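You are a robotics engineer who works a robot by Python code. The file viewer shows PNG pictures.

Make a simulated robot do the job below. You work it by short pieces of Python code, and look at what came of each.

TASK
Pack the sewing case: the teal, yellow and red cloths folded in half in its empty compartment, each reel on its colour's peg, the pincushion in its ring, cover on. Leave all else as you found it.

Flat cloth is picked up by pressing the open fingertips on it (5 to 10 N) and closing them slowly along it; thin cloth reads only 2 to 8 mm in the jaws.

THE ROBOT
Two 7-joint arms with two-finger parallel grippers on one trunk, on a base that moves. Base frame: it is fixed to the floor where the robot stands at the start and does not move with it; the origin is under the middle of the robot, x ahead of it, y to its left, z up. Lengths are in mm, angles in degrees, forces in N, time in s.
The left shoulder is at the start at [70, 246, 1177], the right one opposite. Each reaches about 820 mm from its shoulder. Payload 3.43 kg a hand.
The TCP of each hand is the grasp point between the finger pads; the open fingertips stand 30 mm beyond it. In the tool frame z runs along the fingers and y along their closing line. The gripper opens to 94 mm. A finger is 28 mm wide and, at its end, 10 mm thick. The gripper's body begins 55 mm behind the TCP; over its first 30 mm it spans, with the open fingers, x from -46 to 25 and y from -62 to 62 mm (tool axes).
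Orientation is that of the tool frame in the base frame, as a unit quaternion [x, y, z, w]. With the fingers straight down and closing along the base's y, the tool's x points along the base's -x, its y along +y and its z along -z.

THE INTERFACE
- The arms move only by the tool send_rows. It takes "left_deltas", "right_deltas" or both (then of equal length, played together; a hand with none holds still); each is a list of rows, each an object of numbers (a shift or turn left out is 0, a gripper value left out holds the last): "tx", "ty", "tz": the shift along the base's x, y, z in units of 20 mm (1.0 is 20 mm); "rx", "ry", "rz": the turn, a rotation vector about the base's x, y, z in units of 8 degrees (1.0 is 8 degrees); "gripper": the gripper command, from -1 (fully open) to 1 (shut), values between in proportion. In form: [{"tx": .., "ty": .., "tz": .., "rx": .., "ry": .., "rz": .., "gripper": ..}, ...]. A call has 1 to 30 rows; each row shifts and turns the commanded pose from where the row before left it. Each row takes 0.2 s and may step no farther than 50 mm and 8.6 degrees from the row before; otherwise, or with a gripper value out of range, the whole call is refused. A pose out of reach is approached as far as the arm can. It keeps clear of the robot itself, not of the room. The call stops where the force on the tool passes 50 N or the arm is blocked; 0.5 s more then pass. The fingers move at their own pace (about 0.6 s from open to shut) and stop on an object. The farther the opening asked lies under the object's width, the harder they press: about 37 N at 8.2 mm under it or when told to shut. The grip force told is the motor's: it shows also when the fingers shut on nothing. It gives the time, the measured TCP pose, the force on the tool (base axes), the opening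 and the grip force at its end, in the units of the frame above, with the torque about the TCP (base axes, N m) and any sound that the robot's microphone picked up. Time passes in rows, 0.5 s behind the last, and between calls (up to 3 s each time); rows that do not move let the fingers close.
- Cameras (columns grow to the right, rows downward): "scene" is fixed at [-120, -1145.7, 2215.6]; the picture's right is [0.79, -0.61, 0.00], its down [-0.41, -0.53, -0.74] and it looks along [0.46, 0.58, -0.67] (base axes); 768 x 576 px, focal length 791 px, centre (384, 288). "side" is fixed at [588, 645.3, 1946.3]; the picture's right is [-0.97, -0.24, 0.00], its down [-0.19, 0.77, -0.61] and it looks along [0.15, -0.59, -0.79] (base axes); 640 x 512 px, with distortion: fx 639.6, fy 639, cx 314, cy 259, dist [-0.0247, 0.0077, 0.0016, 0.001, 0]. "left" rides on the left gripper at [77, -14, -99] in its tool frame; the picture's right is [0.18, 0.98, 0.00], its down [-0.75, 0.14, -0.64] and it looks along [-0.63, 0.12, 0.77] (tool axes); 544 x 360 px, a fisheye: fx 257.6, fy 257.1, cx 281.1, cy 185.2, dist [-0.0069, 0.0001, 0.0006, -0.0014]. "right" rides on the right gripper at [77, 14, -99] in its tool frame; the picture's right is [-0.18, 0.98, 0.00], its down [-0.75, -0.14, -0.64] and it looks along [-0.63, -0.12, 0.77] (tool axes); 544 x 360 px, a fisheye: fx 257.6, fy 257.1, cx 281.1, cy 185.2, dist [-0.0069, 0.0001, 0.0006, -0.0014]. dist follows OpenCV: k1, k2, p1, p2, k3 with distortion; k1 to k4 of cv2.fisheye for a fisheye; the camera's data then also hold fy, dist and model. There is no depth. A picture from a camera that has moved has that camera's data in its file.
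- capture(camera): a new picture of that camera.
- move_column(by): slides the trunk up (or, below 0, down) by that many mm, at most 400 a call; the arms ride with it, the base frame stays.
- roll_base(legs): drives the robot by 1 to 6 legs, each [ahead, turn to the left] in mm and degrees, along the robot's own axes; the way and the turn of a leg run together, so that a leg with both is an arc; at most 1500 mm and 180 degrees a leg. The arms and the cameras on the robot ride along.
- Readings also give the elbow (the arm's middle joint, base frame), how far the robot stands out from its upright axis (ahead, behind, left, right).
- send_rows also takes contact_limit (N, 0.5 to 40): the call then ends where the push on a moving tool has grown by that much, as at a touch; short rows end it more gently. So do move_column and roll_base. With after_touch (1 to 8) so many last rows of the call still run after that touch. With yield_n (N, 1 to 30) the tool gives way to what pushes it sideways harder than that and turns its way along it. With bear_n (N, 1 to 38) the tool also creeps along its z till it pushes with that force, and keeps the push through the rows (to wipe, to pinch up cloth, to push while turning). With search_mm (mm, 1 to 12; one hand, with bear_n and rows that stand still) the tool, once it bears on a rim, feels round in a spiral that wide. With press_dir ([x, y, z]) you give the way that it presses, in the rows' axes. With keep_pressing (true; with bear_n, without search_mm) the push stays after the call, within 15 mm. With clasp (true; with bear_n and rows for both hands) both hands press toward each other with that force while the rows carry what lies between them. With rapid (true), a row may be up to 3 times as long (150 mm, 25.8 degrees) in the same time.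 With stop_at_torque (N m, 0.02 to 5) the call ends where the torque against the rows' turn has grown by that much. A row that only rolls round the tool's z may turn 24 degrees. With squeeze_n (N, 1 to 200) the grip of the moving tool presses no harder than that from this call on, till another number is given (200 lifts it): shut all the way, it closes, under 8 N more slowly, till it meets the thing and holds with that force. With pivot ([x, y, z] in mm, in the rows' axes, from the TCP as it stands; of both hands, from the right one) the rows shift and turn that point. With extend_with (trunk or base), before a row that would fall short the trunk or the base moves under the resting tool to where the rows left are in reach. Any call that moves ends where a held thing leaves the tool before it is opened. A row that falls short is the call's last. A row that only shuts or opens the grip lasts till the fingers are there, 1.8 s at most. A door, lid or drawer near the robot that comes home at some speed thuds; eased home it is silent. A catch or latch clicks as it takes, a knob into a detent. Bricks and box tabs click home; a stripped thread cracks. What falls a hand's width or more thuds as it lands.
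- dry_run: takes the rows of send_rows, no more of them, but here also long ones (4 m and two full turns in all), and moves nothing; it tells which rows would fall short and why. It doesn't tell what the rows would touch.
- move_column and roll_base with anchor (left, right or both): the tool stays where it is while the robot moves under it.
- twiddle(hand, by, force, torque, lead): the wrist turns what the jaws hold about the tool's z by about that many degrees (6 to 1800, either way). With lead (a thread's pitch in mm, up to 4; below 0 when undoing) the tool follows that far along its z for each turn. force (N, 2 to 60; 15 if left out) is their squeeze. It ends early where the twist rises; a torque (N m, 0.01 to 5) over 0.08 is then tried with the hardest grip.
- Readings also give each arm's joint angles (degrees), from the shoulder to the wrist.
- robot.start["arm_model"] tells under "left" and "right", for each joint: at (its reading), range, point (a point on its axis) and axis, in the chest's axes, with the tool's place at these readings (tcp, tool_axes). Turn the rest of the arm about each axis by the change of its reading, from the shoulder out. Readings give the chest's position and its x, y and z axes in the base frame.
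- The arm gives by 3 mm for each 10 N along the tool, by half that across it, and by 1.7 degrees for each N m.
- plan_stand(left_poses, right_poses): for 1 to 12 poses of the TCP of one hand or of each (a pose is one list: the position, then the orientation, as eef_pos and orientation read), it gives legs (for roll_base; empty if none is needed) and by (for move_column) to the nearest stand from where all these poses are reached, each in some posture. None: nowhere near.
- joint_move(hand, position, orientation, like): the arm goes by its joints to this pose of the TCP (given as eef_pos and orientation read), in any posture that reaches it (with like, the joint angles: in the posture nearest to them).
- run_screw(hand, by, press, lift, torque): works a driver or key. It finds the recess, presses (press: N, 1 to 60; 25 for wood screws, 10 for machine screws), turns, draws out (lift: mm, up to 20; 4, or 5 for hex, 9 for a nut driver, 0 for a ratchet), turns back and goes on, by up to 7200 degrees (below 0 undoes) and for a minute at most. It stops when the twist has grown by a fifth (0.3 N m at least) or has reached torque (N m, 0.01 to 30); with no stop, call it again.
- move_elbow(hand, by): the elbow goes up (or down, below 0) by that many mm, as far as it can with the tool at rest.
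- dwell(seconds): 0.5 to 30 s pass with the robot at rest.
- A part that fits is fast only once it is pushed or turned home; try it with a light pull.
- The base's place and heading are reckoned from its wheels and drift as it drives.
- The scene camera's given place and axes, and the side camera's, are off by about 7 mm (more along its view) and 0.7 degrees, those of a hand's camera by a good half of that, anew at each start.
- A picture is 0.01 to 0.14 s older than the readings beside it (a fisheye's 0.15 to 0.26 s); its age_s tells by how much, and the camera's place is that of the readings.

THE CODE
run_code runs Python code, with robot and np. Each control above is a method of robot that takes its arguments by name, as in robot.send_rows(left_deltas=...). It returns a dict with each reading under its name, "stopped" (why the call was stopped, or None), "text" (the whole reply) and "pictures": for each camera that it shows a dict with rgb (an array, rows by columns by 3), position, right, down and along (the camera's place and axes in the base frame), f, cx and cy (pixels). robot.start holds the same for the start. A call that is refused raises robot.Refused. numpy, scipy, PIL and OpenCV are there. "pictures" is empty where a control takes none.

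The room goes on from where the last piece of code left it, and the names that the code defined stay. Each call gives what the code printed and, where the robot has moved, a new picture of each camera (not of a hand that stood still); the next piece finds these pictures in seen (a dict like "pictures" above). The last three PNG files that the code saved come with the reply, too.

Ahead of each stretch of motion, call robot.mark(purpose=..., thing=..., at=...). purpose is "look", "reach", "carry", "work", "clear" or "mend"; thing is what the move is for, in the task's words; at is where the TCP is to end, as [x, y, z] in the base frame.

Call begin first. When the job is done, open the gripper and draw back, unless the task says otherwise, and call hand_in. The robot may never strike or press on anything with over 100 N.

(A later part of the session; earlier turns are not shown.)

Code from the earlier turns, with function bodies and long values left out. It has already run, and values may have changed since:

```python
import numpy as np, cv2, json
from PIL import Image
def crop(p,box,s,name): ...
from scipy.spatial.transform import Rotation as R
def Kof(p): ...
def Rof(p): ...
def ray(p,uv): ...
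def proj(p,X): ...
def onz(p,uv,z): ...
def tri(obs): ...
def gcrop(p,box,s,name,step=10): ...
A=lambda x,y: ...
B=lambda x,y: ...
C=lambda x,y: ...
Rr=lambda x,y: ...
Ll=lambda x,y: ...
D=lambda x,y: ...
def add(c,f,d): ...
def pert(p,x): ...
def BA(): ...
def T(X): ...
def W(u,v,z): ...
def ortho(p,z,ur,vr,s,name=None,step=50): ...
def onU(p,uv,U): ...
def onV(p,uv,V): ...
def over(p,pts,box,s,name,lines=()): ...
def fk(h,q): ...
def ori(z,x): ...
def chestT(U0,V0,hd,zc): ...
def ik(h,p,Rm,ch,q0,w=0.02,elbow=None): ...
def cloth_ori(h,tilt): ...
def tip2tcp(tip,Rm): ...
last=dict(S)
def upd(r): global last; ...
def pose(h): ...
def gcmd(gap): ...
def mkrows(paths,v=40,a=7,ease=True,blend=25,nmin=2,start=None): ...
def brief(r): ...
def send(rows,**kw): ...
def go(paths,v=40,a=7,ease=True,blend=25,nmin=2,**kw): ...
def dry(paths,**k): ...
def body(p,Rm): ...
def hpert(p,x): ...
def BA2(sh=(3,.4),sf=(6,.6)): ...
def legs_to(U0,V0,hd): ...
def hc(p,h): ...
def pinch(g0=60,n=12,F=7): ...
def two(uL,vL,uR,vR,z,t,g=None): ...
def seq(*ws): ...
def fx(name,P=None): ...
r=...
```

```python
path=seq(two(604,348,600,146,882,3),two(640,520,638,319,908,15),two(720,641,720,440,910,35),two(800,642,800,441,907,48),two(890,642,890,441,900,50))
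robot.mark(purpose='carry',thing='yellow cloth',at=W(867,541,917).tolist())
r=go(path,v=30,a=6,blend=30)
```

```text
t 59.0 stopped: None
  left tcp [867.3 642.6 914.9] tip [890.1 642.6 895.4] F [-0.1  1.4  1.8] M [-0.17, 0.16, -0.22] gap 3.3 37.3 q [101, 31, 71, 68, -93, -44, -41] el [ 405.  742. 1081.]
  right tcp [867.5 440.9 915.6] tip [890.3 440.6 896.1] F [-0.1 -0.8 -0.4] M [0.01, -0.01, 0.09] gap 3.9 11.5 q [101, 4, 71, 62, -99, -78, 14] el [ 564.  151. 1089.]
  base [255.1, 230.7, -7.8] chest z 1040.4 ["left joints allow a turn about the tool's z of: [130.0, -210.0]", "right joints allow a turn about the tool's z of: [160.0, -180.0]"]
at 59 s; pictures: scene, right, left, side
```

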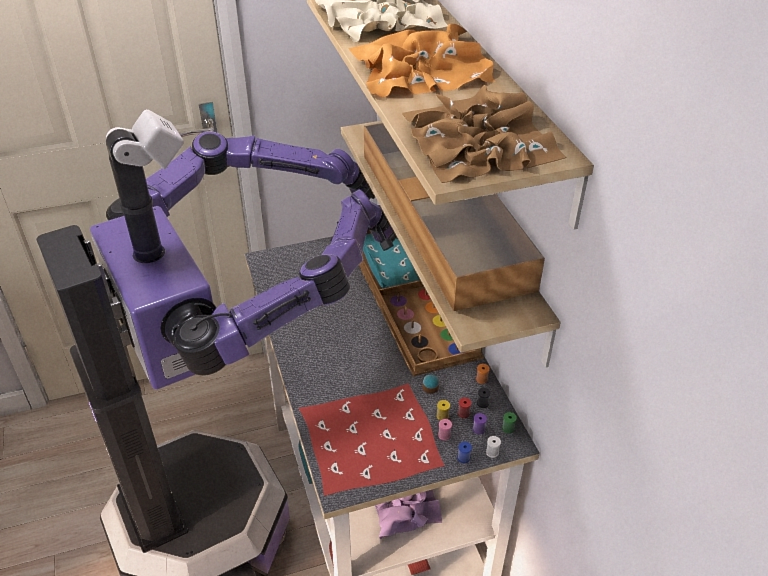

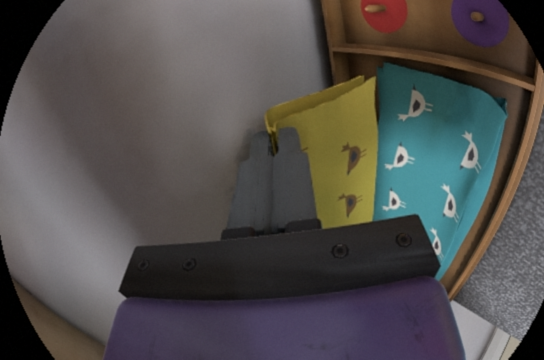

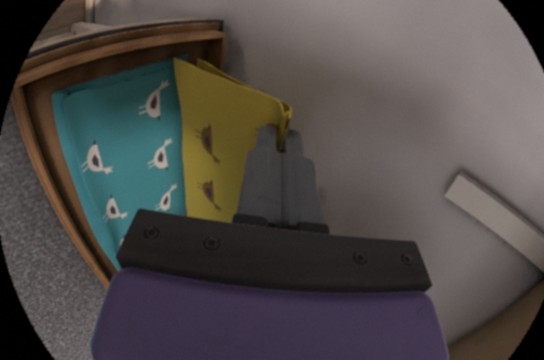

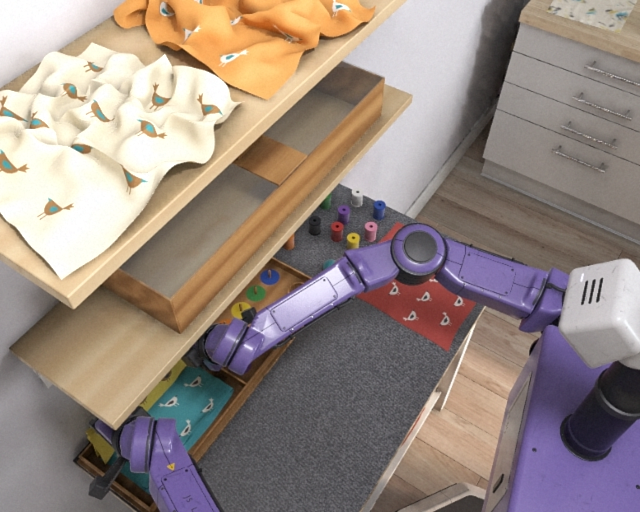

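```python
robot.mark(purpose='carry',thing='yellow cloth',at=W(785,541,809).tolist())
path=seq(two(905,642,907,441,877,50),two(881,642,883,441,870,50),two(847,642,849,441,839,48),two(817,642,819,441,801,45),two(805,642,807,441,788,45))
r=go(path,v=12,a=4,blend=6)
```

```text
t 62.6 stopped: None
  left tcp [783.6 641.6 809.4] tip [804.8 641.7 788.2] F [0.5 1.5 2.3] M [-0.16, 0.21, -0.19] gap 3.3 37.3 q [98, 42, 64, 90, -113, -42, -20] el [ 367.  784. 1058.]
  right tcp [785.7 440.5 809.6] tip [806.9 440.7 788.4] F [ 0.9 -0.5 -0.5] M [0.01, 0.06, 0.06] gap 3.9 11.8 q [97, 7, 65, 79, -104, -80, 32] el [ 570.  135. 1062.]
  base [255.1, 230.7, -7.8] chest z 1039.7 ["left joints allow a turn about the tool's z of: [230.0, -210.0]", "right joints allow a turn about the tool's z of: [180.0, -200.0]"]
at 63 s; pictures: scene, right, left, side
```

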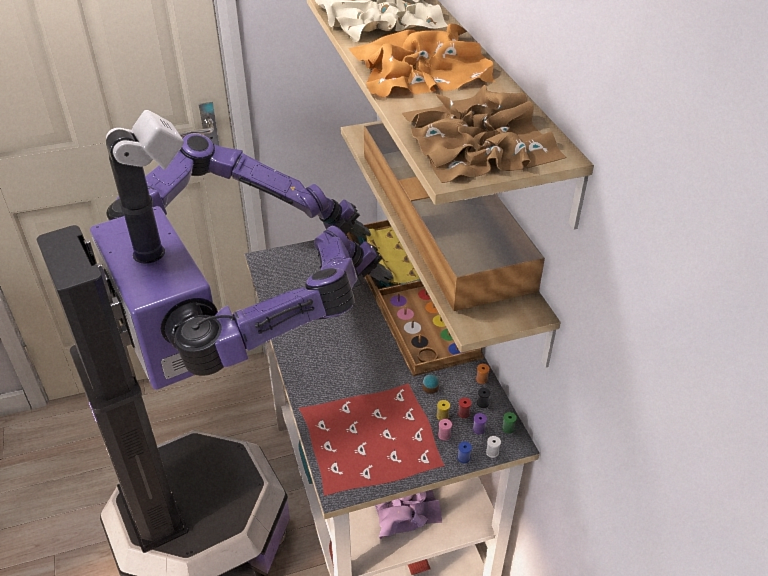

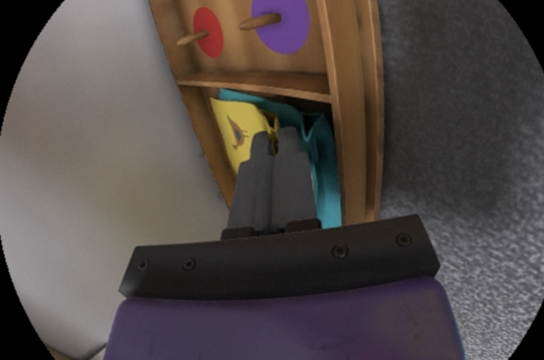

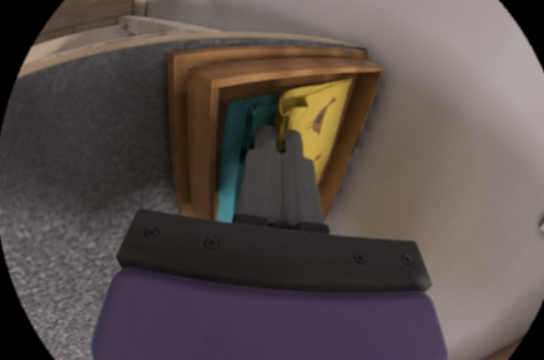

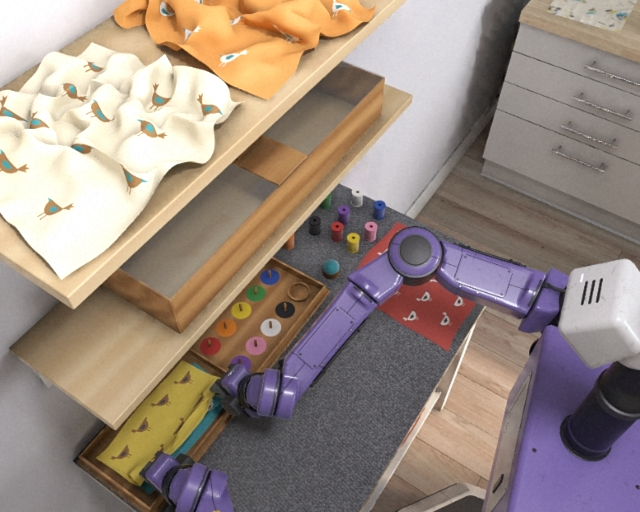

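```python
P7=dict(seen)
ortho(fx('side',P7),768,(730,960),(380,720),3.6,'a.png',step=20)
im=np.vstack([cv2.resize(P7[h]['rgb'][50:200,170:400],None,fx=4.4,fy=4.4,interpolation=cv2.INTER_CUBIC) for h in('right','left')]); Image.fromarray((255*(im/255.)**.7).astype(np.uint8)).save('c.png')
```

```text
at 63 s; pictures: a.png, c.png
```

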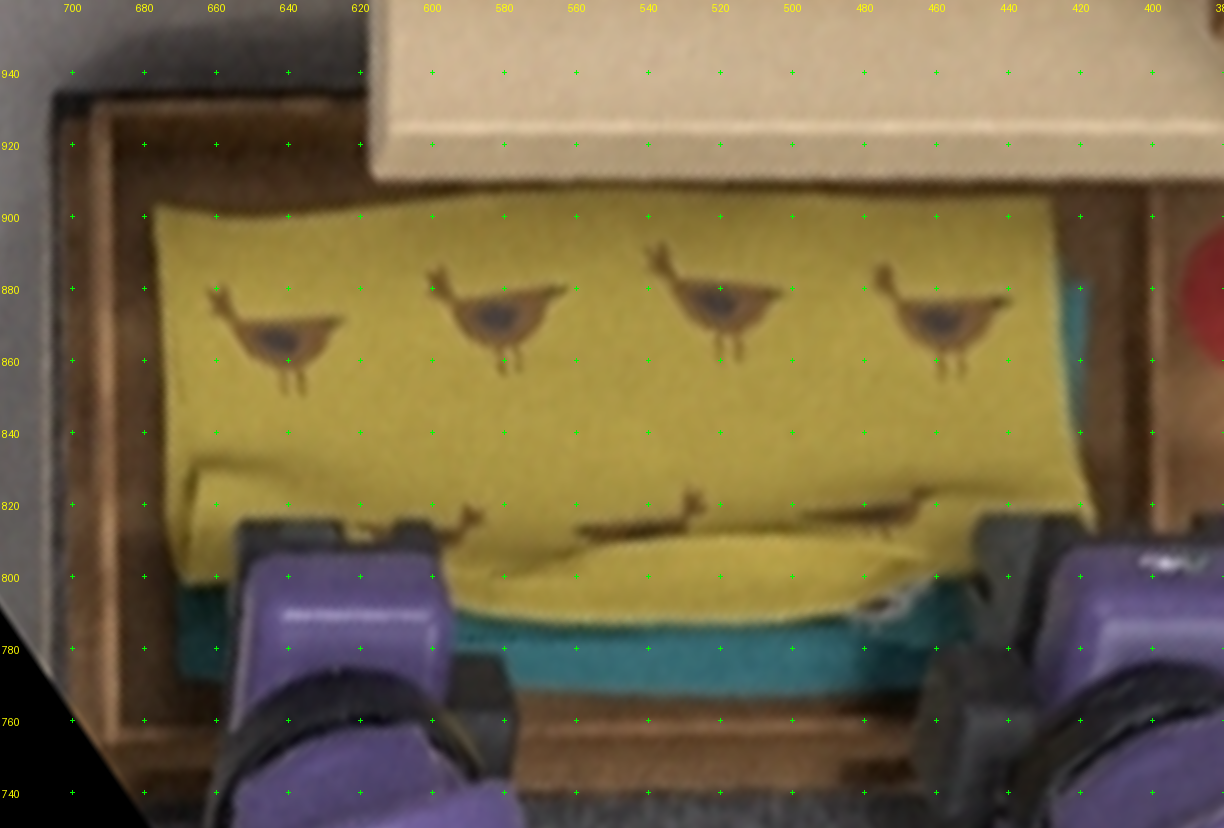

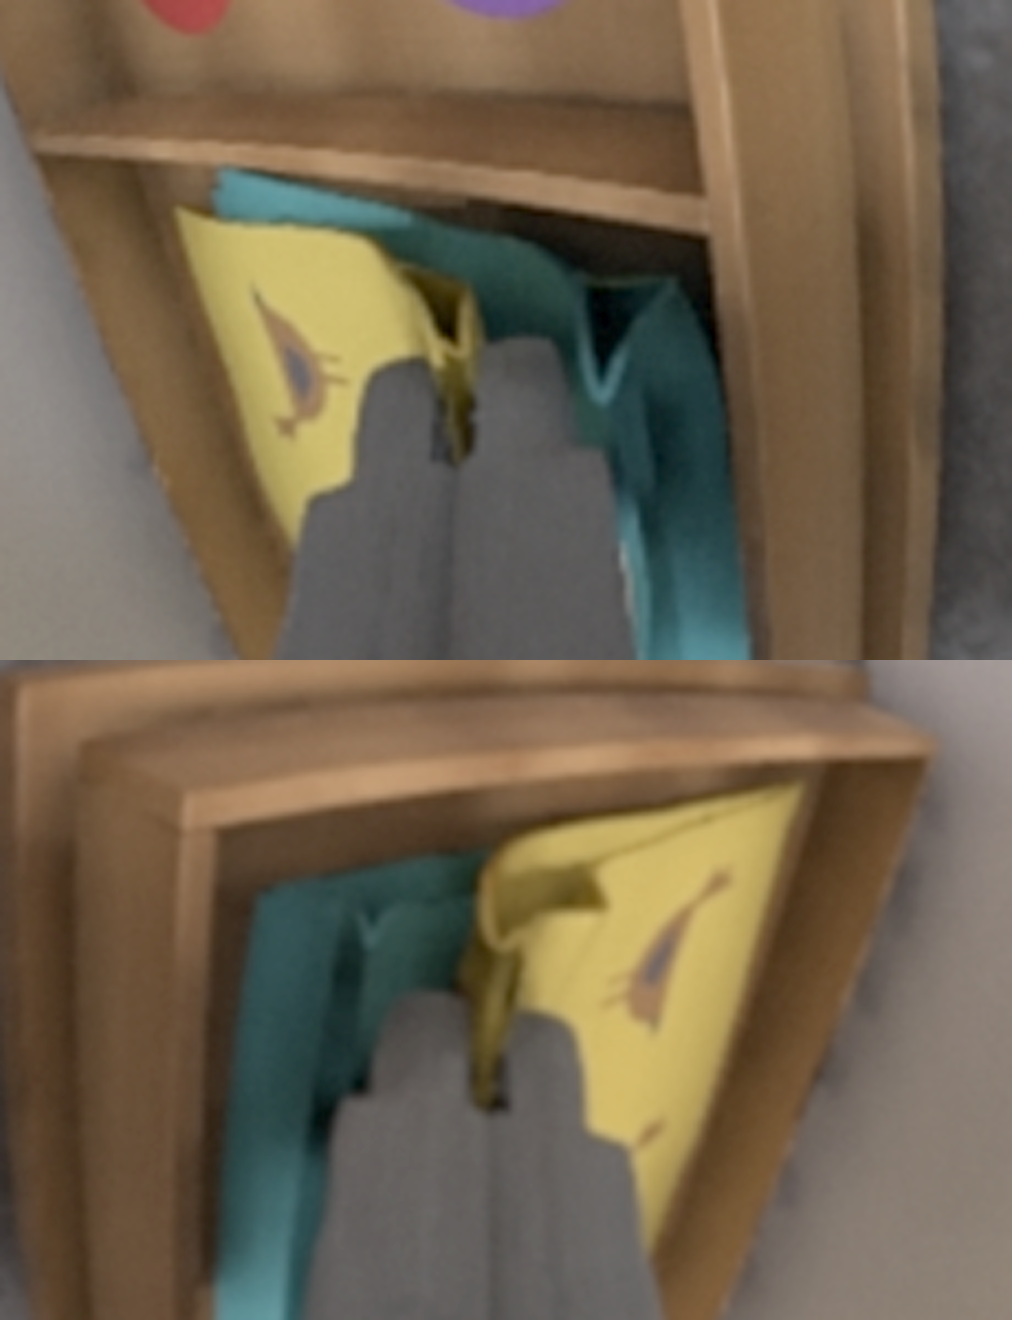

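```python
robot.mark(purpose='carry',thing='yellow cloth',at=W(773,541,813).tolist())
rows=mkrows(seq(two(797,642,799,441,797,58)),v=6,a=5)
for k in rows: rows[k]+= [{'gripper':gcmd(15)},{'tx':0.}]
send(rows)
robot.mark(purpose='clear',thing='yellow cloth',at=W(672,541,870).tolist())
r=go(seq(two(776,642,778,441,809,58),two(752,642,754,441,826,56)),v=12,blend=5)
```

```text
t 68.7 stopped: None
  left tcp [771.8 642.1 812.9] tip [797.2 642.1 797. ] F [0.3 1.6 2.3] M [-0.13, 0.18, -0.29] gap 15.3 0.1 q [90, 49, 70, 98, -145, -40, -1] el [ 340.  804. 1030.]
  right tcp [773.7 441.3 812.7] tip [799.1 441.3 796.7] F [ 0.9 -0.5 -1. ] M [-0.02, -0.08, 0.04] gap 14.8 0.0 q [97, 5, 61, 84, -115, -88, 48] el [ 569.  143. 1062.]
  base [255.1, 230.7, -7.8] chest z 1039.8 ["left joints allow a turn about the tool's z of: [220.0, -220.0]", "right joints allow a turn about the tool's z of: [160.0, -230.0]"]
t 70.4 stopped: None
  left tcp [727.  642.1 842.8] tip [751.9 642.1 826.1] F [0.5 1.5 2. ] M [-0.1, 0.16, -0.25] gap 15.3 0.1 q [96, 57, 68, 110, -138, -46, -3] el [ 305.  825. 1047.]
  right tcp [729.4 440.6 842.7] tip [754.4 440.7 826.1] F [ 0.7 -0.8 -1.1] M [0.01, -0.08, 0.07] gap 14.8 0.0 q [102, 7, 64, 95, -108, -96, 53] el [ 568.  133. 1085.]
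  base [255.2, 230.7, -7.8] chest z 1039.8 ["left joints allow a turn about the tool's z of: [220.0, -210.0]", "right joints allow a turn about the tool's z of: [160.0, -230.0]"]
at 70 s; pictures: scene, right, left, side
```

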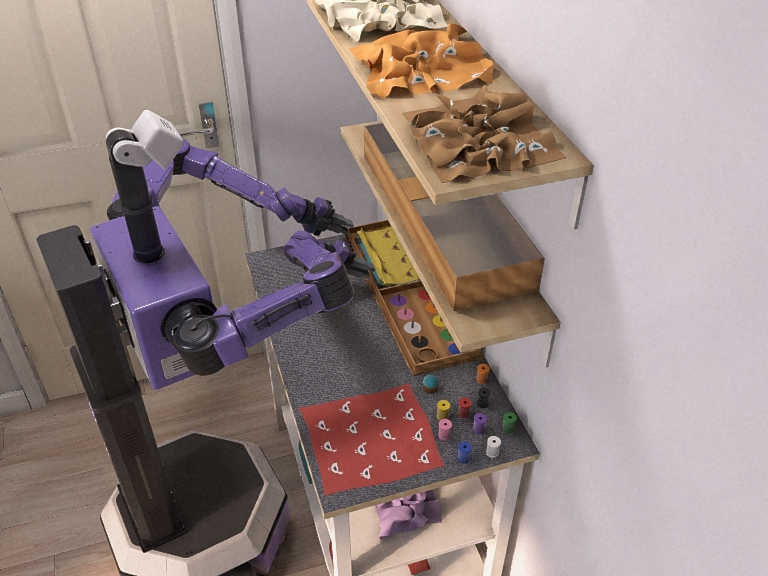

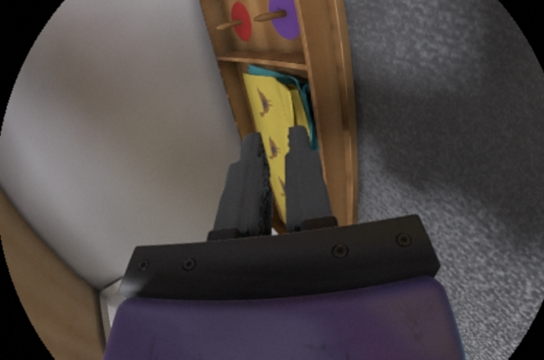

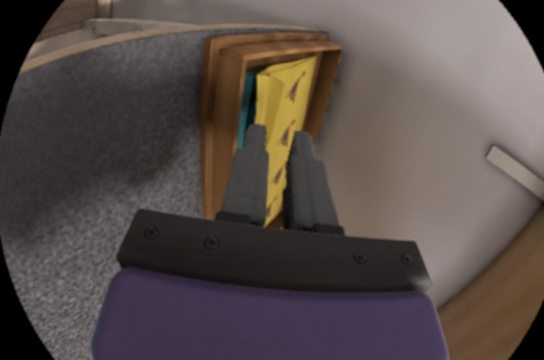

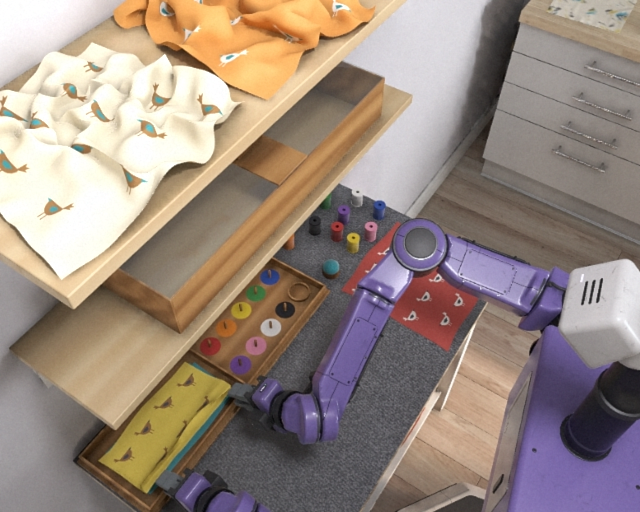

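```python
P8=dict(seen)
ortho(fx('side',P8),768,(730,960),(380,720),3.6,'a.png',step=20)
im=np.hstack([cv2.resize(P8[h]['rgb'][30:200,220:340],None,fx=5.5,fy=5.5,interpolation=cv2.INTER_CUBIC) for h in('right','left')]); Image.fromarray((255*(im/255.)**.7).astype(np.uint8)).save('c.png')
crop(P8['scene'],(335,210,435,310),9,'b.png')
def chest_now(dh=0,dz=0):
    x,y,h=last['robot x, y, heading']; return np.array([x,y,last['chest position'][2]+dz]),R.from_euler('z',h+dh,degrees=True).as_matrix()
for dh in(-15,-20,-25):
  c2=chest_now(dh); print(dh)
  for h,sg in(('left',1),('right',-1)):
    q=np.array(last[h+'_joint angles'])
    for nm,(u,v,z,t) in dict(red=(602,-45,761,0),up=(602,-45,900,0)).items():
        Rm=cloth_ori(h,t); q,e,pts=ik(h,tip2tcp(W(u,v+sg*100,z),Rm),Rm,c2,q)
        print(h,nm,q.round(),round(e,1),'el',T(pts[3]).round(),'wr',T(pts[5]).round())
```

```text
-15
left red [  81.  -23.   90.   50.  -68. -101.   17.] 18.7 el [ 485.  397. 1000.] wr [594.  80. 981.]
left up [ 102.  -23.   90.   50.  -44. -109.   21.] 19.7 el [ 483.  397. 1092.] wr [ 593.   81. 1118.]
right red [101.  80.  69. 103. -62. -95. -42.] 0.0 el [ 283. -228. 1043.] wr [ 602. -145.  981.]
right up [ 116.   80.   74.  102.  -42. -122.  -28.] 0.0 el [ 281. -227. 1067.] wr [ 602. -145. 1120.]
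-20
left red [  83.  -22.   88.   47.  -62. -104.   19.] 0.0 el [ 497.  373. 1008.] wr [602.  55. 981.]
left up [  98.  -22.   95.   46.  -46. -119.   27.] 0.0 el [ 494.  370. 1079.] wr [ 602.   55. 1120.]
right red [ 96.  71.  73.  98. -61. -95. -42.] 0.0 el [ 282. -226. 1045.] wr [ 602. -145.  981.]
right up [ 112.   71.   76.   97.  -42. -118.  -31.] 0.0 el [ 278. -225. 1080.] wr [ 602. -145. 1120.]
-25
left red [  87.  -13.   83.   57.  -58. -100.   23.] 0.0 el [ 530.  381. 1022.] wr [602.  55. 981.]
left up [ 101.  -13.   89.   56.  -41. -115.   30.] 0.0 el [ 525.  381. 1094.] wr [ 602.   55. 1120.]
right red [ 92.  62.  78.  93. -61. -96. -43.] 0.0 el [ 280. -222. 1039.] wr [ 602. -145.  981.]
right up [ 108.   61.   79.   92.  -42. -117.  -33.] 0.0 el [ 276. -219. 1086.] wr [ 602. -145. 1120.]
at 70 s; pictures: a.png, c.png, b.png
```

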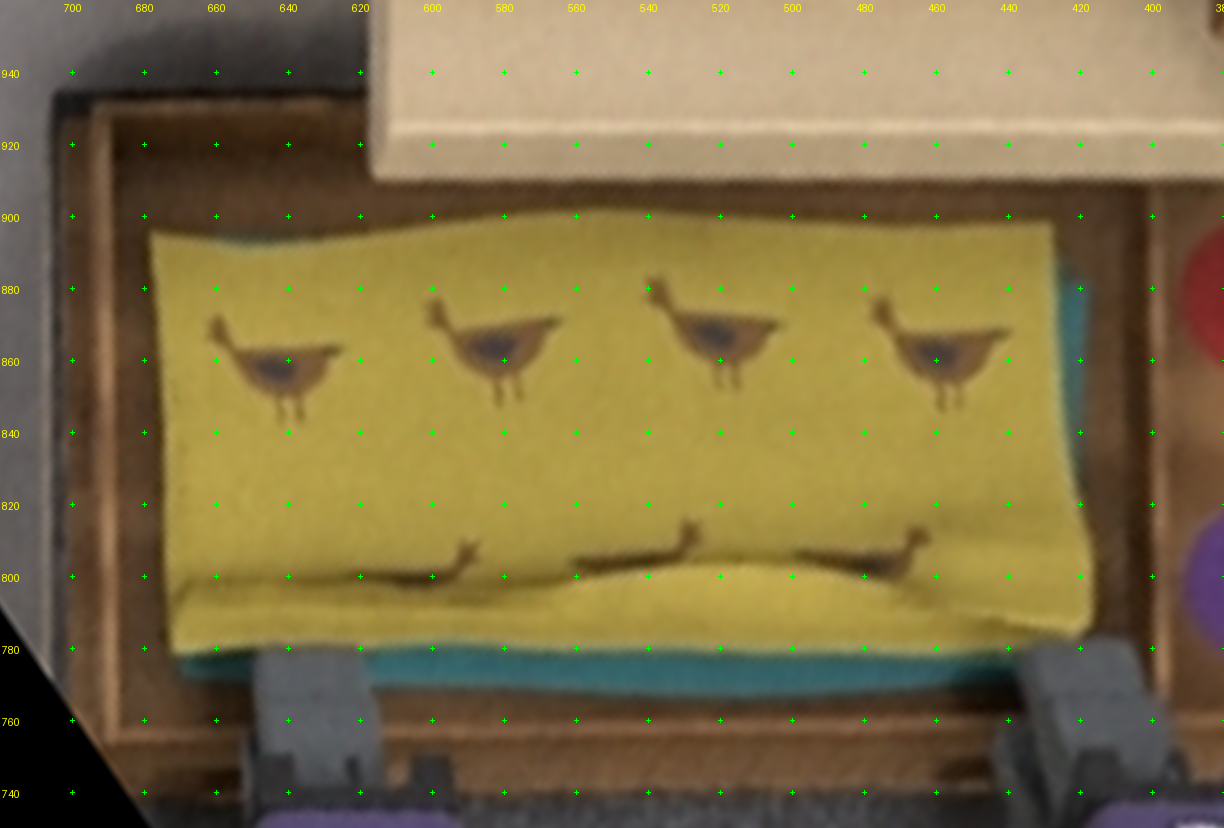

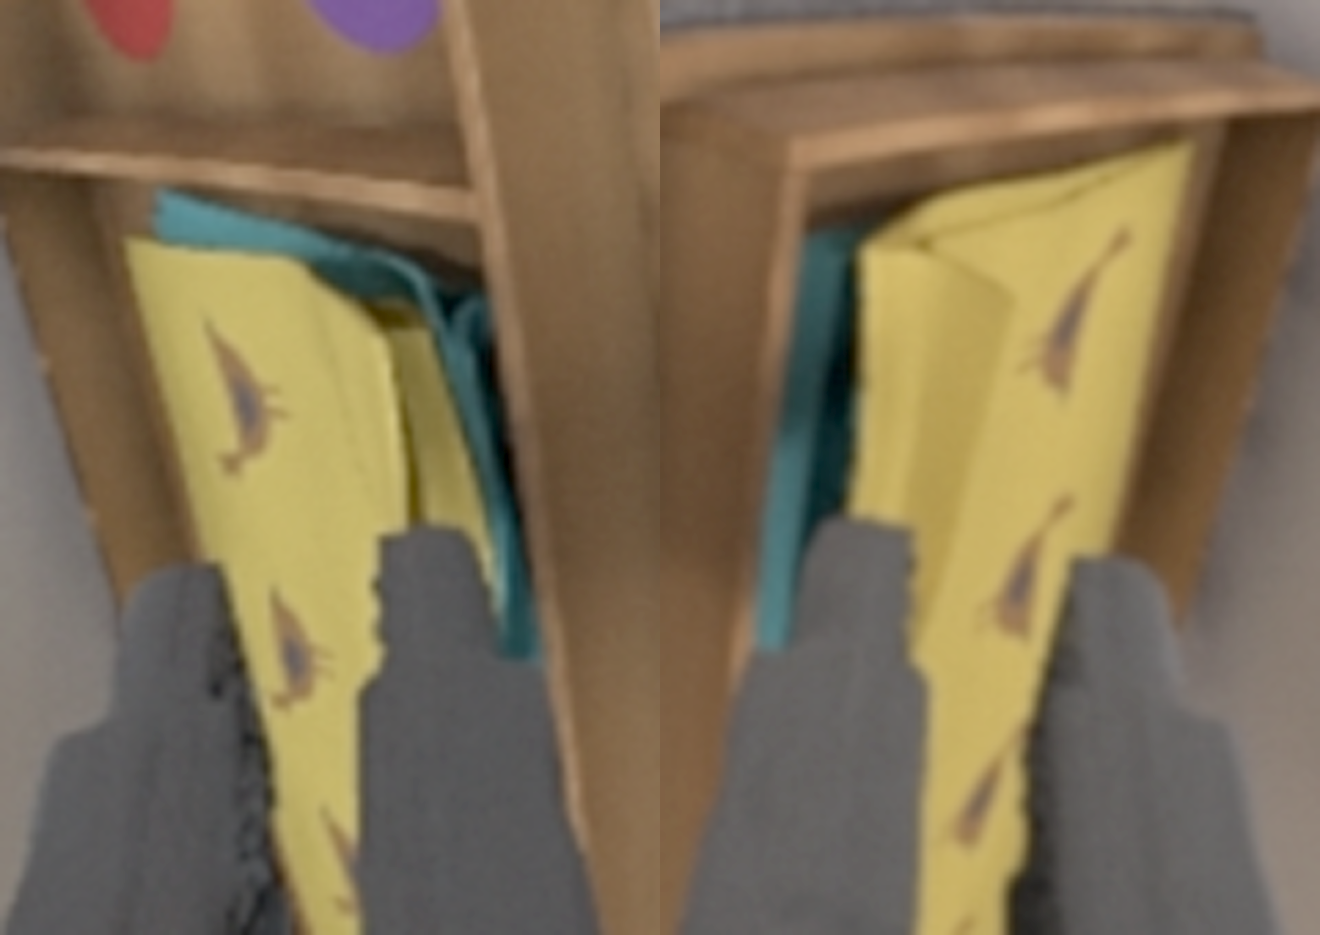

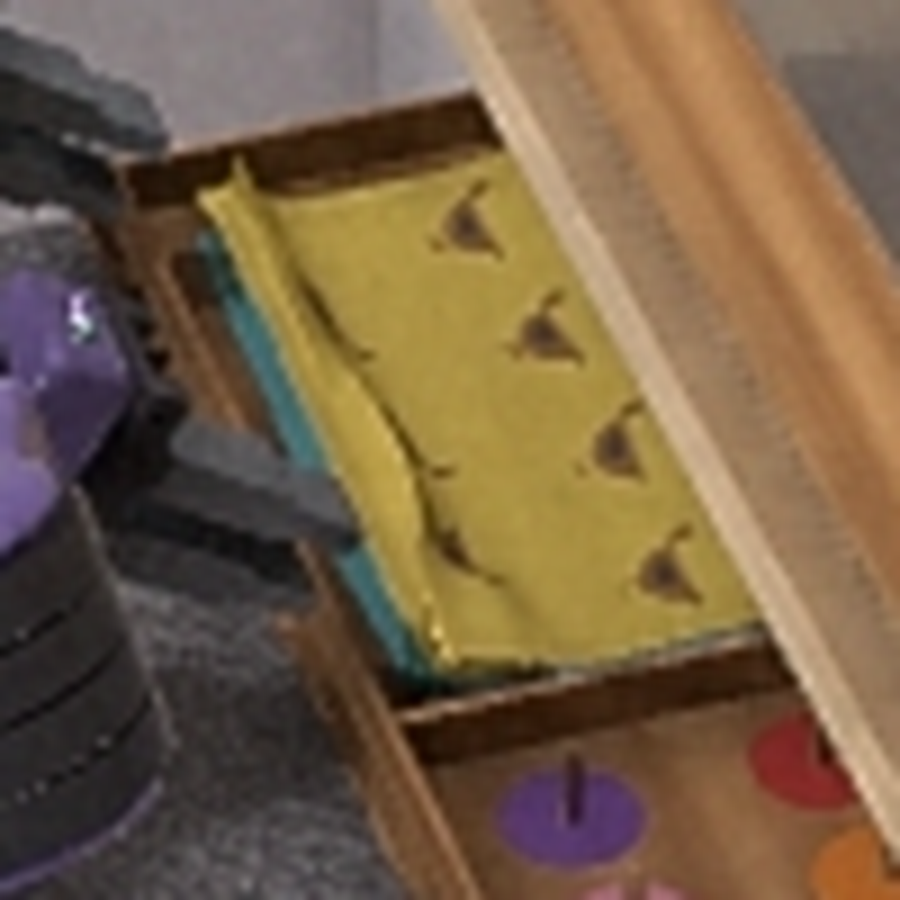

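```python
def yaw2(pl,pr,z,t,yaw,g=None):
    o={}
    for h,p in(('left',pl),('right',pr)):
        Rm=R.from_euler('z',yaw,degrees=True).as_matrix()@cloth_ori(h,t); o[h]=(tip2tcp(W(p[0],p[1],z),Rm),Rm,g)
    return o
robot.mark(purpose='reach',thing='red cloth',at=W(602,-44,860).tolist())
go(seq(yaw2((700,560),(705,360),850,35,6,30),yaw2((625,305),(660,104),845,0,22,60)),v=42,blend=40)
r=upd(robot.roll_base(legs=[[0,-24]])); brief(r)
r=go(seq(two(604,56,600,-145,830,0,60)),v=30)
```

```text
t 73.2 stopped: None
  left tcp [624.9 304.2 875.2] tip [624.7 304.2 845.2] F [0.2 0.4 0.1] M [-0.09, 0.04, 0.03] gap 60.1 0.0 q [107, -1, 75, 80, -41, -95, 25] el [ 458.  590. 1119.]
  right tcp [659.3 103.7 875.6] tip [659.3 103.6 845.6] F [-0.1  0.5 -0.2] M [-0.08, -0.01, -0.01] gap 60.0 0.0 q [113, 73, 69, 118, -50, -107, -22] el [ 448. -157. 1075.]
  base [255.1, 230.7, -7.8] chest z 1040.0 ["left joints allow a turn about the tool's z of: [230.0, -160.0]", "right joints allow a turn about the tool's z of: [200.0, -150.0]"]
t 75.0 stopped: None
  left tcp [585.9 121.6 875. ] tip [585.8 121.6 845. ] F [ 0.3  0.  -0.4] M [-0.02, 0.05, 0.0] gap 60.1 0.0 q [107, -1, 75, 80, -41, -94, 25] el [ 546.  450. 1119.]
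  right tcp [538.6 -76.1 875.1] tip [538.7 -76.1 845.1] F [ 0.   0.2 -0.2] M [-0.02, 0.0, 0.01] gap 60.0 0.0 q [113, 73, 69, 118, -50, -106, -22] el [ 241. -232. 1075.]
  base [260.8, 231.2, -31.3] chest z 1040.0 []
t 76.9 stopped: None
  left tcp [603.6  56.2 859.6] tip [603.6  56.3 829.6] F [-0.   0.4  0. ] M [-0.08, 0.0, 0.01] gap 60.1 0.1 q [103, -17, 74, 56, -39, -97, 19] el [ 518.  378. 1092.]
  right tcp [ 600.3 -145.5  859.5] tip [ 600.3 -145.4  829.5] F [-0.7  0.6  0.2] M [-0.1, -0.08, -0.02] gap 60.0 0.0 q [109, 66, 68, 97, -51, -102, -40] el [ 275. -224. 1076.]
  base [260.8, 231.2, -31.2] chest z 1040.0 ["left joints allow a turn about the tool's z of: [210.0, -100.0]", "right joints allow a turn about the tool's z of: [290.0, -140.0]"]
at 77 s; pictures: scene, right, left, side
```

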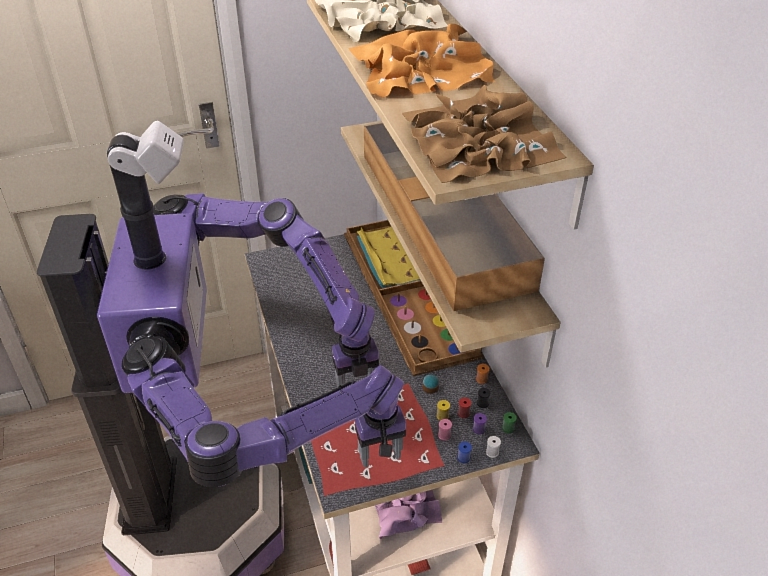

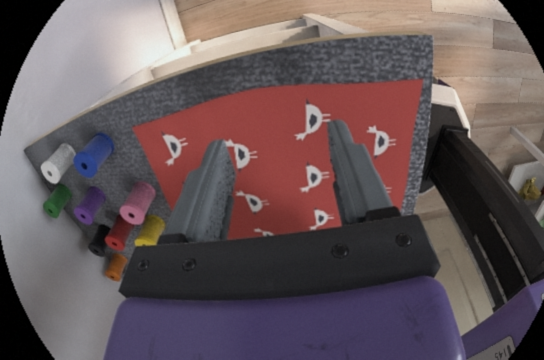

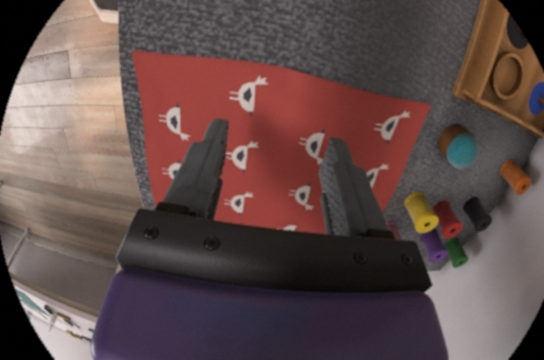

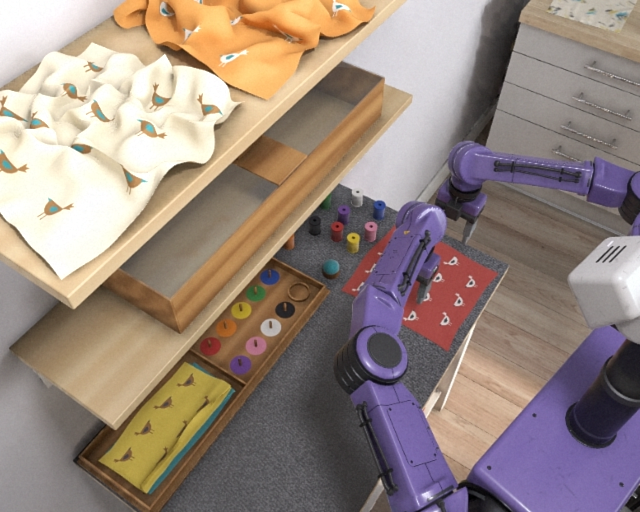

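```python
P9=dict(seen)
ortho(hc(P9['right'],'right'),754,(430,780),(-220,-20),2.5,'c.png')
ortho(hc(P9['left'],'left'),754,(430,780),(-60,140),2.5,'b.png')
Image.fromarray(np.hstack([np.array(Image.open('b.png')),np.array(Image.open('c.png'))])).save('b.png')
ortho(fx('side',P9),768,(730,960),(380,720),3.6,'a.png',step=20);crop(P9['scene'],(335,210,435,310),9,'c.png')
```

```text
at 77 s; pictures: b.png, a.png, c.png
```

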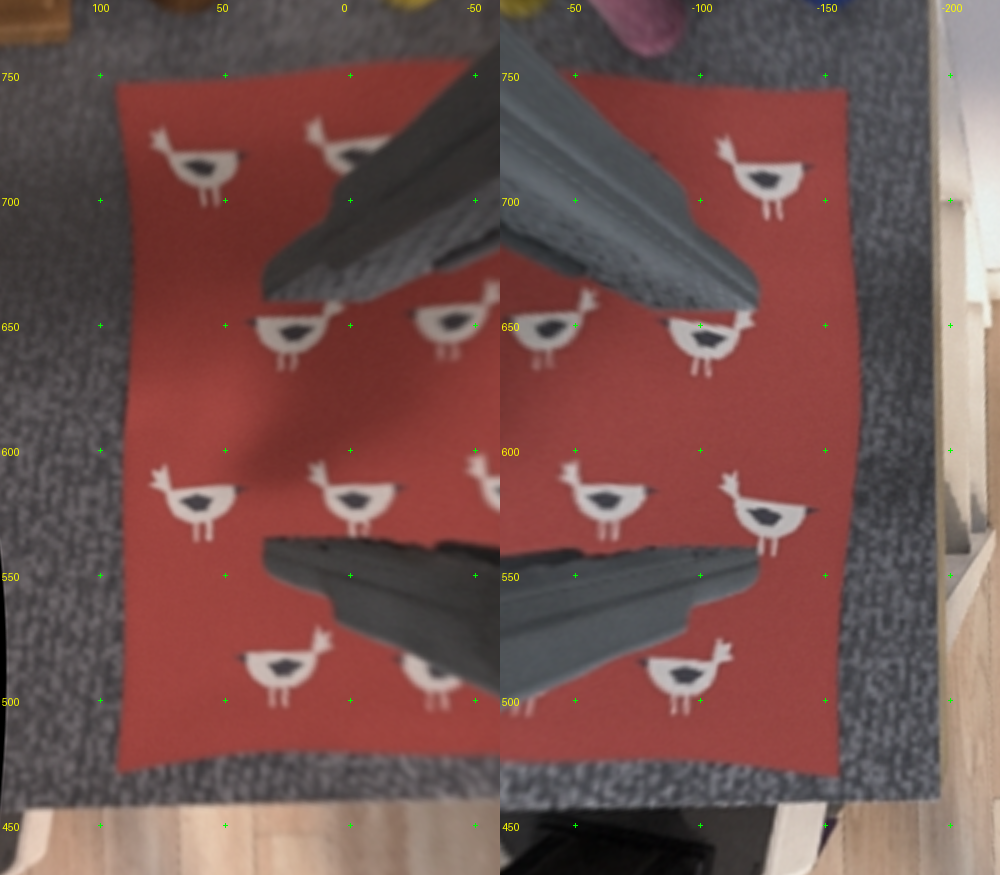

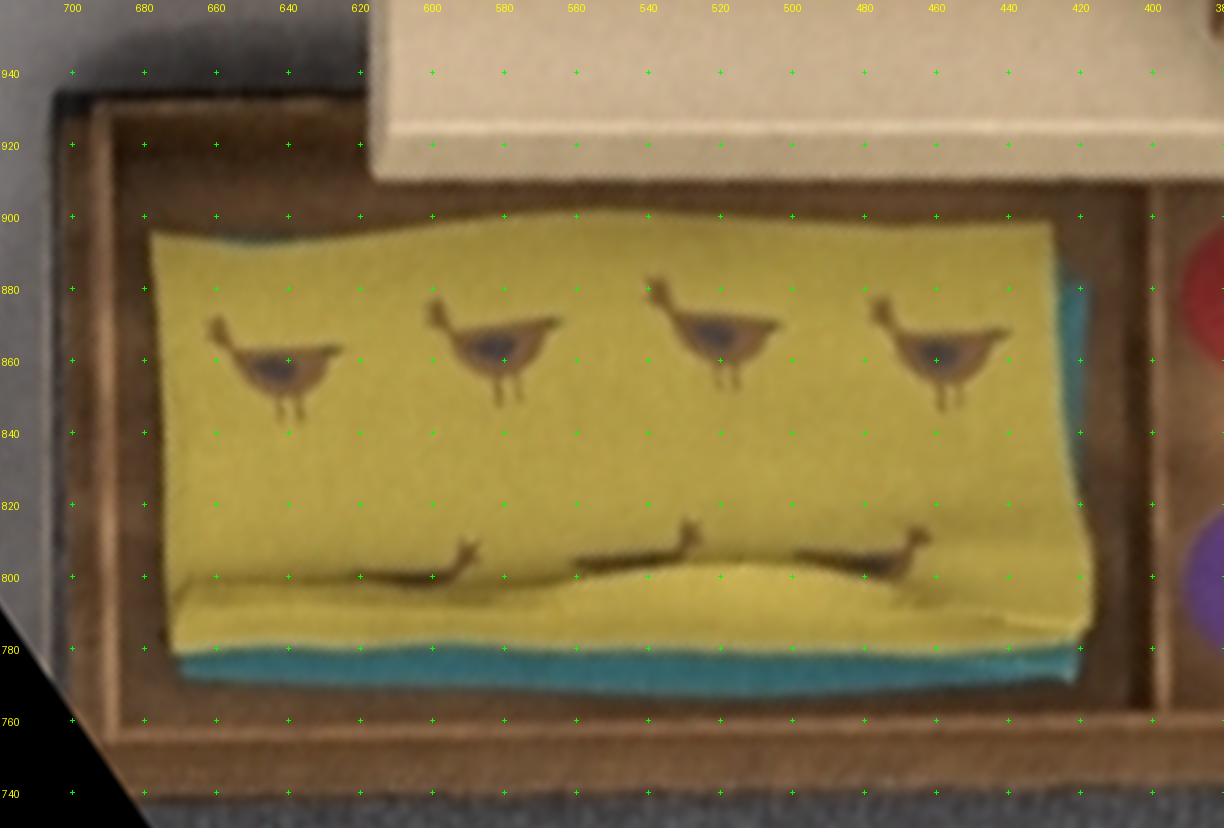

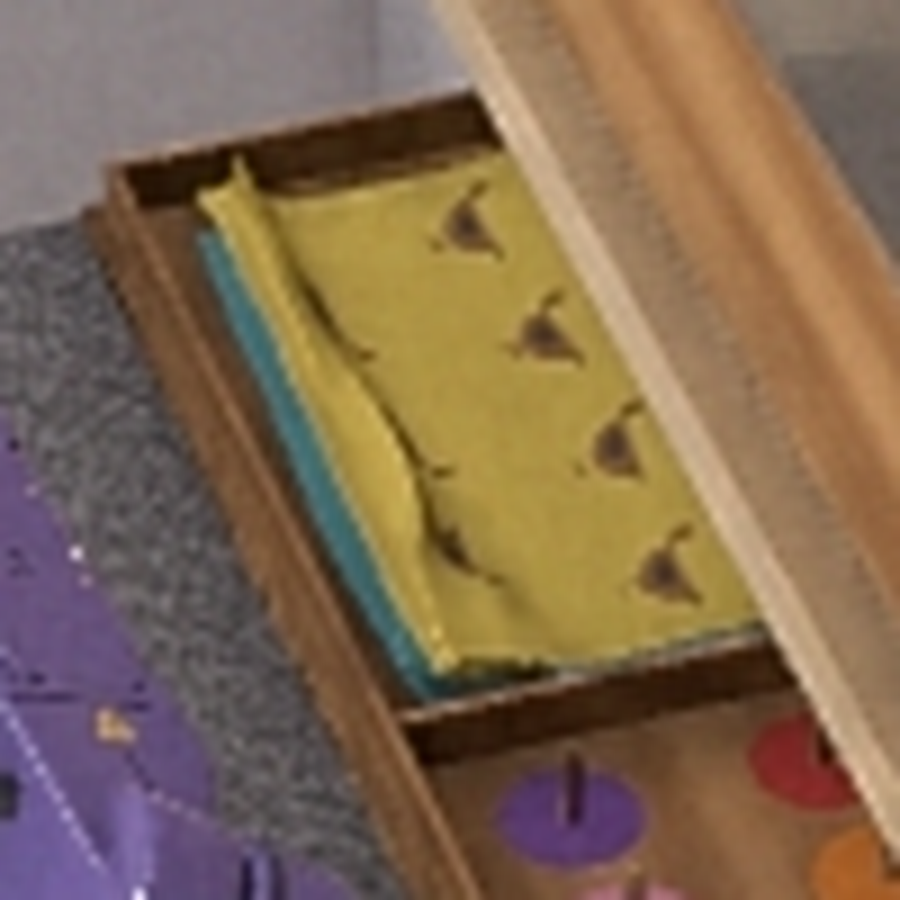

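```python
def pinch(F=7):
    rows=[{} for _ in range(4)]+[{'gripper':gcmd(g)} for g in (55,50,45,40,35,30,25,20,15,10)]+[{'gripper':1.0},{},{}]
    rows=[dict(tx=0.,**x) for x in rows]
    return send({'left_deltas':rows,'right_deltas':rows},bear_n=F)
robot.mark(purpose='reach',thing='red cloth',at=W(608,-37,793).tolist())
go(seq(two(609,64,608,-138,763.5,0)),v=25)
robot.mark(purpose='work',thing='red cloth',at=W(608,-37,791).tolist())
r=pinch()
```

```text
t 78.4 stopped: None
  left tcp [609.4  63.5 793.7] tip [609.4  63.6 763.7] F [0.4 0.3 0.2] M [-0.06, 0.07, 0.02] gap 60.1 0.0 q [96, -16, 70, 56, -46, -91, 17] el [ 524.  379. 1058.]
  right tcp [ 607.8 -137.8  794.3] tip [ 607.7 -137.7  764.3] F [-0.4  0.   0.1] M [-0.02, -0.06, 0.01] gap 60.0 0.1 q [101, 63, 67, 95, -59, -92, -43] el [ 290. -220. 1058.]
  base [260.9, 231.2, -31.2] chest z 1038.9 ["left joints allow a turn about the tool's z of: [200.0, -120.0]", "right joints allow a turn about the tool's z of: [300.0, -130.0]"]
t 88.8 stopped: None
  left tcp [608.5  63.8 791.3] tip [608.5  63.8 761.3] F [-0.3  0.4  6.4] M [0.03, 0.1, 0.04] gap 3.3 37.1 q [96, -16, 69, 56, -46, -90, 16] el [ 523.  378. 1058.]
  right tcp [ 607.4 -137.   791. ] tip [ 607.4 -137.2  761. ] F [-0.7 -0.6  7.1] M [-0.06, -0.02, -0.01] gap 3.7 12.9 q [101, 63, 66, 95, -59, -91, -43] el [ 292. -219. 1058.]
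  base [260.9, 231.2, -31.2] chest z 1038.9 ["left joints allow a turn about the tool's z of: [200.0, -110.0]", "right joints allow a turn about the tool's z of: [300.0, -130.0]"]
at 89 s; pictures: scene, right, left, side
```

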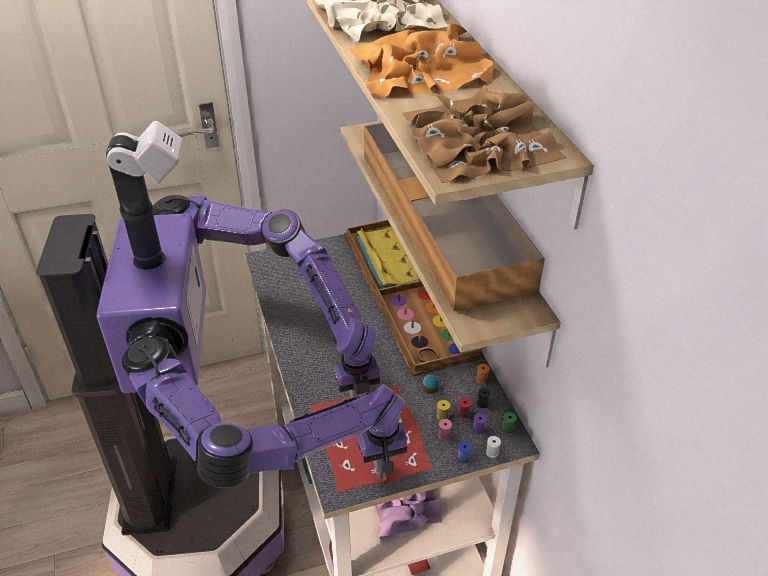

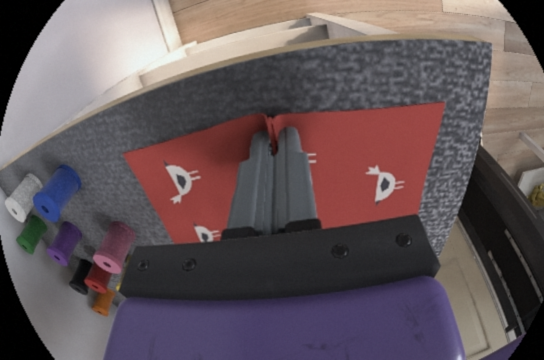

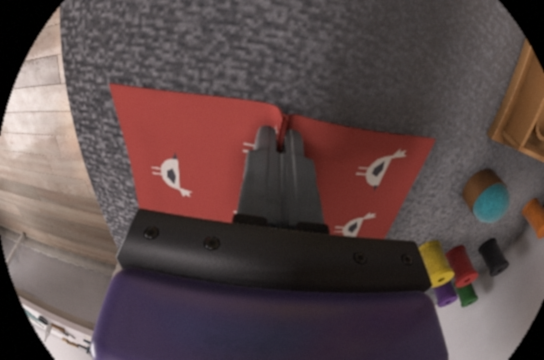

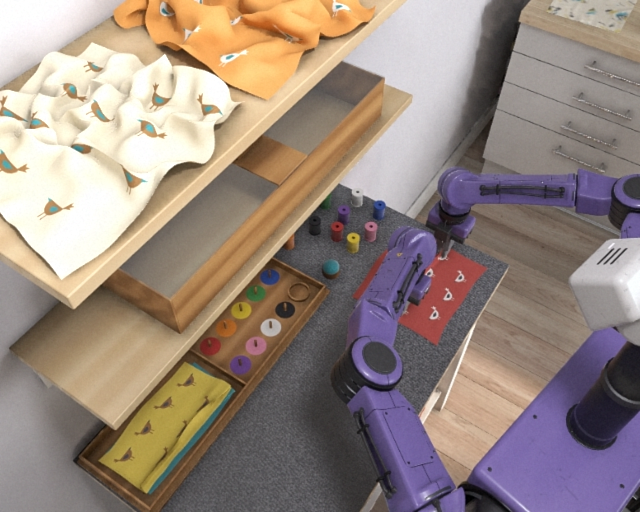

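```python
def pair(u,v,z,t,yaw,sep=203,g=None):
    a=np.radians(yaw); d=np.array([-np.sin(a),np.cos(a)])*sep/2; c=np.array([u,v])
    return yaw2(c+d,c-d,z,t,yaw,g)
robot.mark(purpose='carry',thing='red cloth',at=W(862,541,928).tolist())
go(seq(pair(606,-35,872,2,0,202),pair(560,70,908,8,-14,203)),v=30,a=6,blend=30)
r=upd(robot.roll_base(legs=[[0,24]])); brief(r)
r=go(seq(pair(660,470,915,22,3),pair(730,541,918,40,0),pair(800,541,917,53,0),pair(886,541,912,56,0)),v=30,a=6,blend=30)
```

```text
t 91.3 stopped: None
  left tcp [580.7 169.6 934. ] tip [584.6 168.4 904.3] F [-0.3 -1.9  0.1] M [-0.14, 0.09, 0.03] gap 3.3 36.7 q [116, 10, 78, 97, -44, -94, 18] el [ 542.  510. 1163.]
  right tcp [531.9 -27.9 933.6] tip [536.  -28.8 903.9] F [ 0.2  2.  -0.4] M [0.08, -0.05, 0.03] gap 3.7 13.2 q [124, 71, 69, 126, -48, -107, 1] el [ 242. -228. 1099.]
  base [260.9, 231.2, -31.2] chest z 1040.3 ["left joints allow a turn about the tool's z of: [230.0, -200.0]", "right joints allow a turn about the tool's z of: [200.0, -180.0]"]
t 93.1 stopped: None
  left tcp [601.5 346.2 933.8] tip [605.5 346.8 904.1] F [ 0.2 -1.1  0.1] M [-0.15, -0.02, -0.07] gap 3.3 36.7 q [116, 10, 78, 96, -44, -94, 18] el [ 430.  643. 1163.]
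  right tcp [634.3 145.8 933.7] tip [638.4 146.6 904. ] F [-0.7  2.  -0.3] M [-0.02, -0.04, -0.03] gap 3.7 13.3 q [124, 71, 69, 126, -48, -107, 1] el [ 448. -153. 1099.]
  base [260.7, 234.5, -7.6] chest z 1040.3 []
t 97.2 stopped: None
  left tcp [861.6 642.9 927.8] tip [886.4 642.9 910.9] F [-0.2 -0.1  2.3] M [-0.18, 0.2, -0.31] gap 3.3 36.2 q [95, 36, 81, 75, -108, -44, -34] el [ 390.  761. 1058.]
  right tcp [860.4 440.2 929. ] tip [885.3 440.1 912.2] F [ 0.4  0.9 -1.2] M [0.03, -0.08, 0.1] gap 3.7 12.4 q [108, 4, 63, 68, -102, -75, 23] el [ 560.  147. 1115.]
  base [260.7, 234.5, -7.6] chest z 1039.8 ["left joints allow a turn about the tool's z of: [140.0, -220.0]", "right joints allow a turn about the tool's z of: [150.0, -190.0]"]
at 97 s; pictures: scene, right, left, side
```

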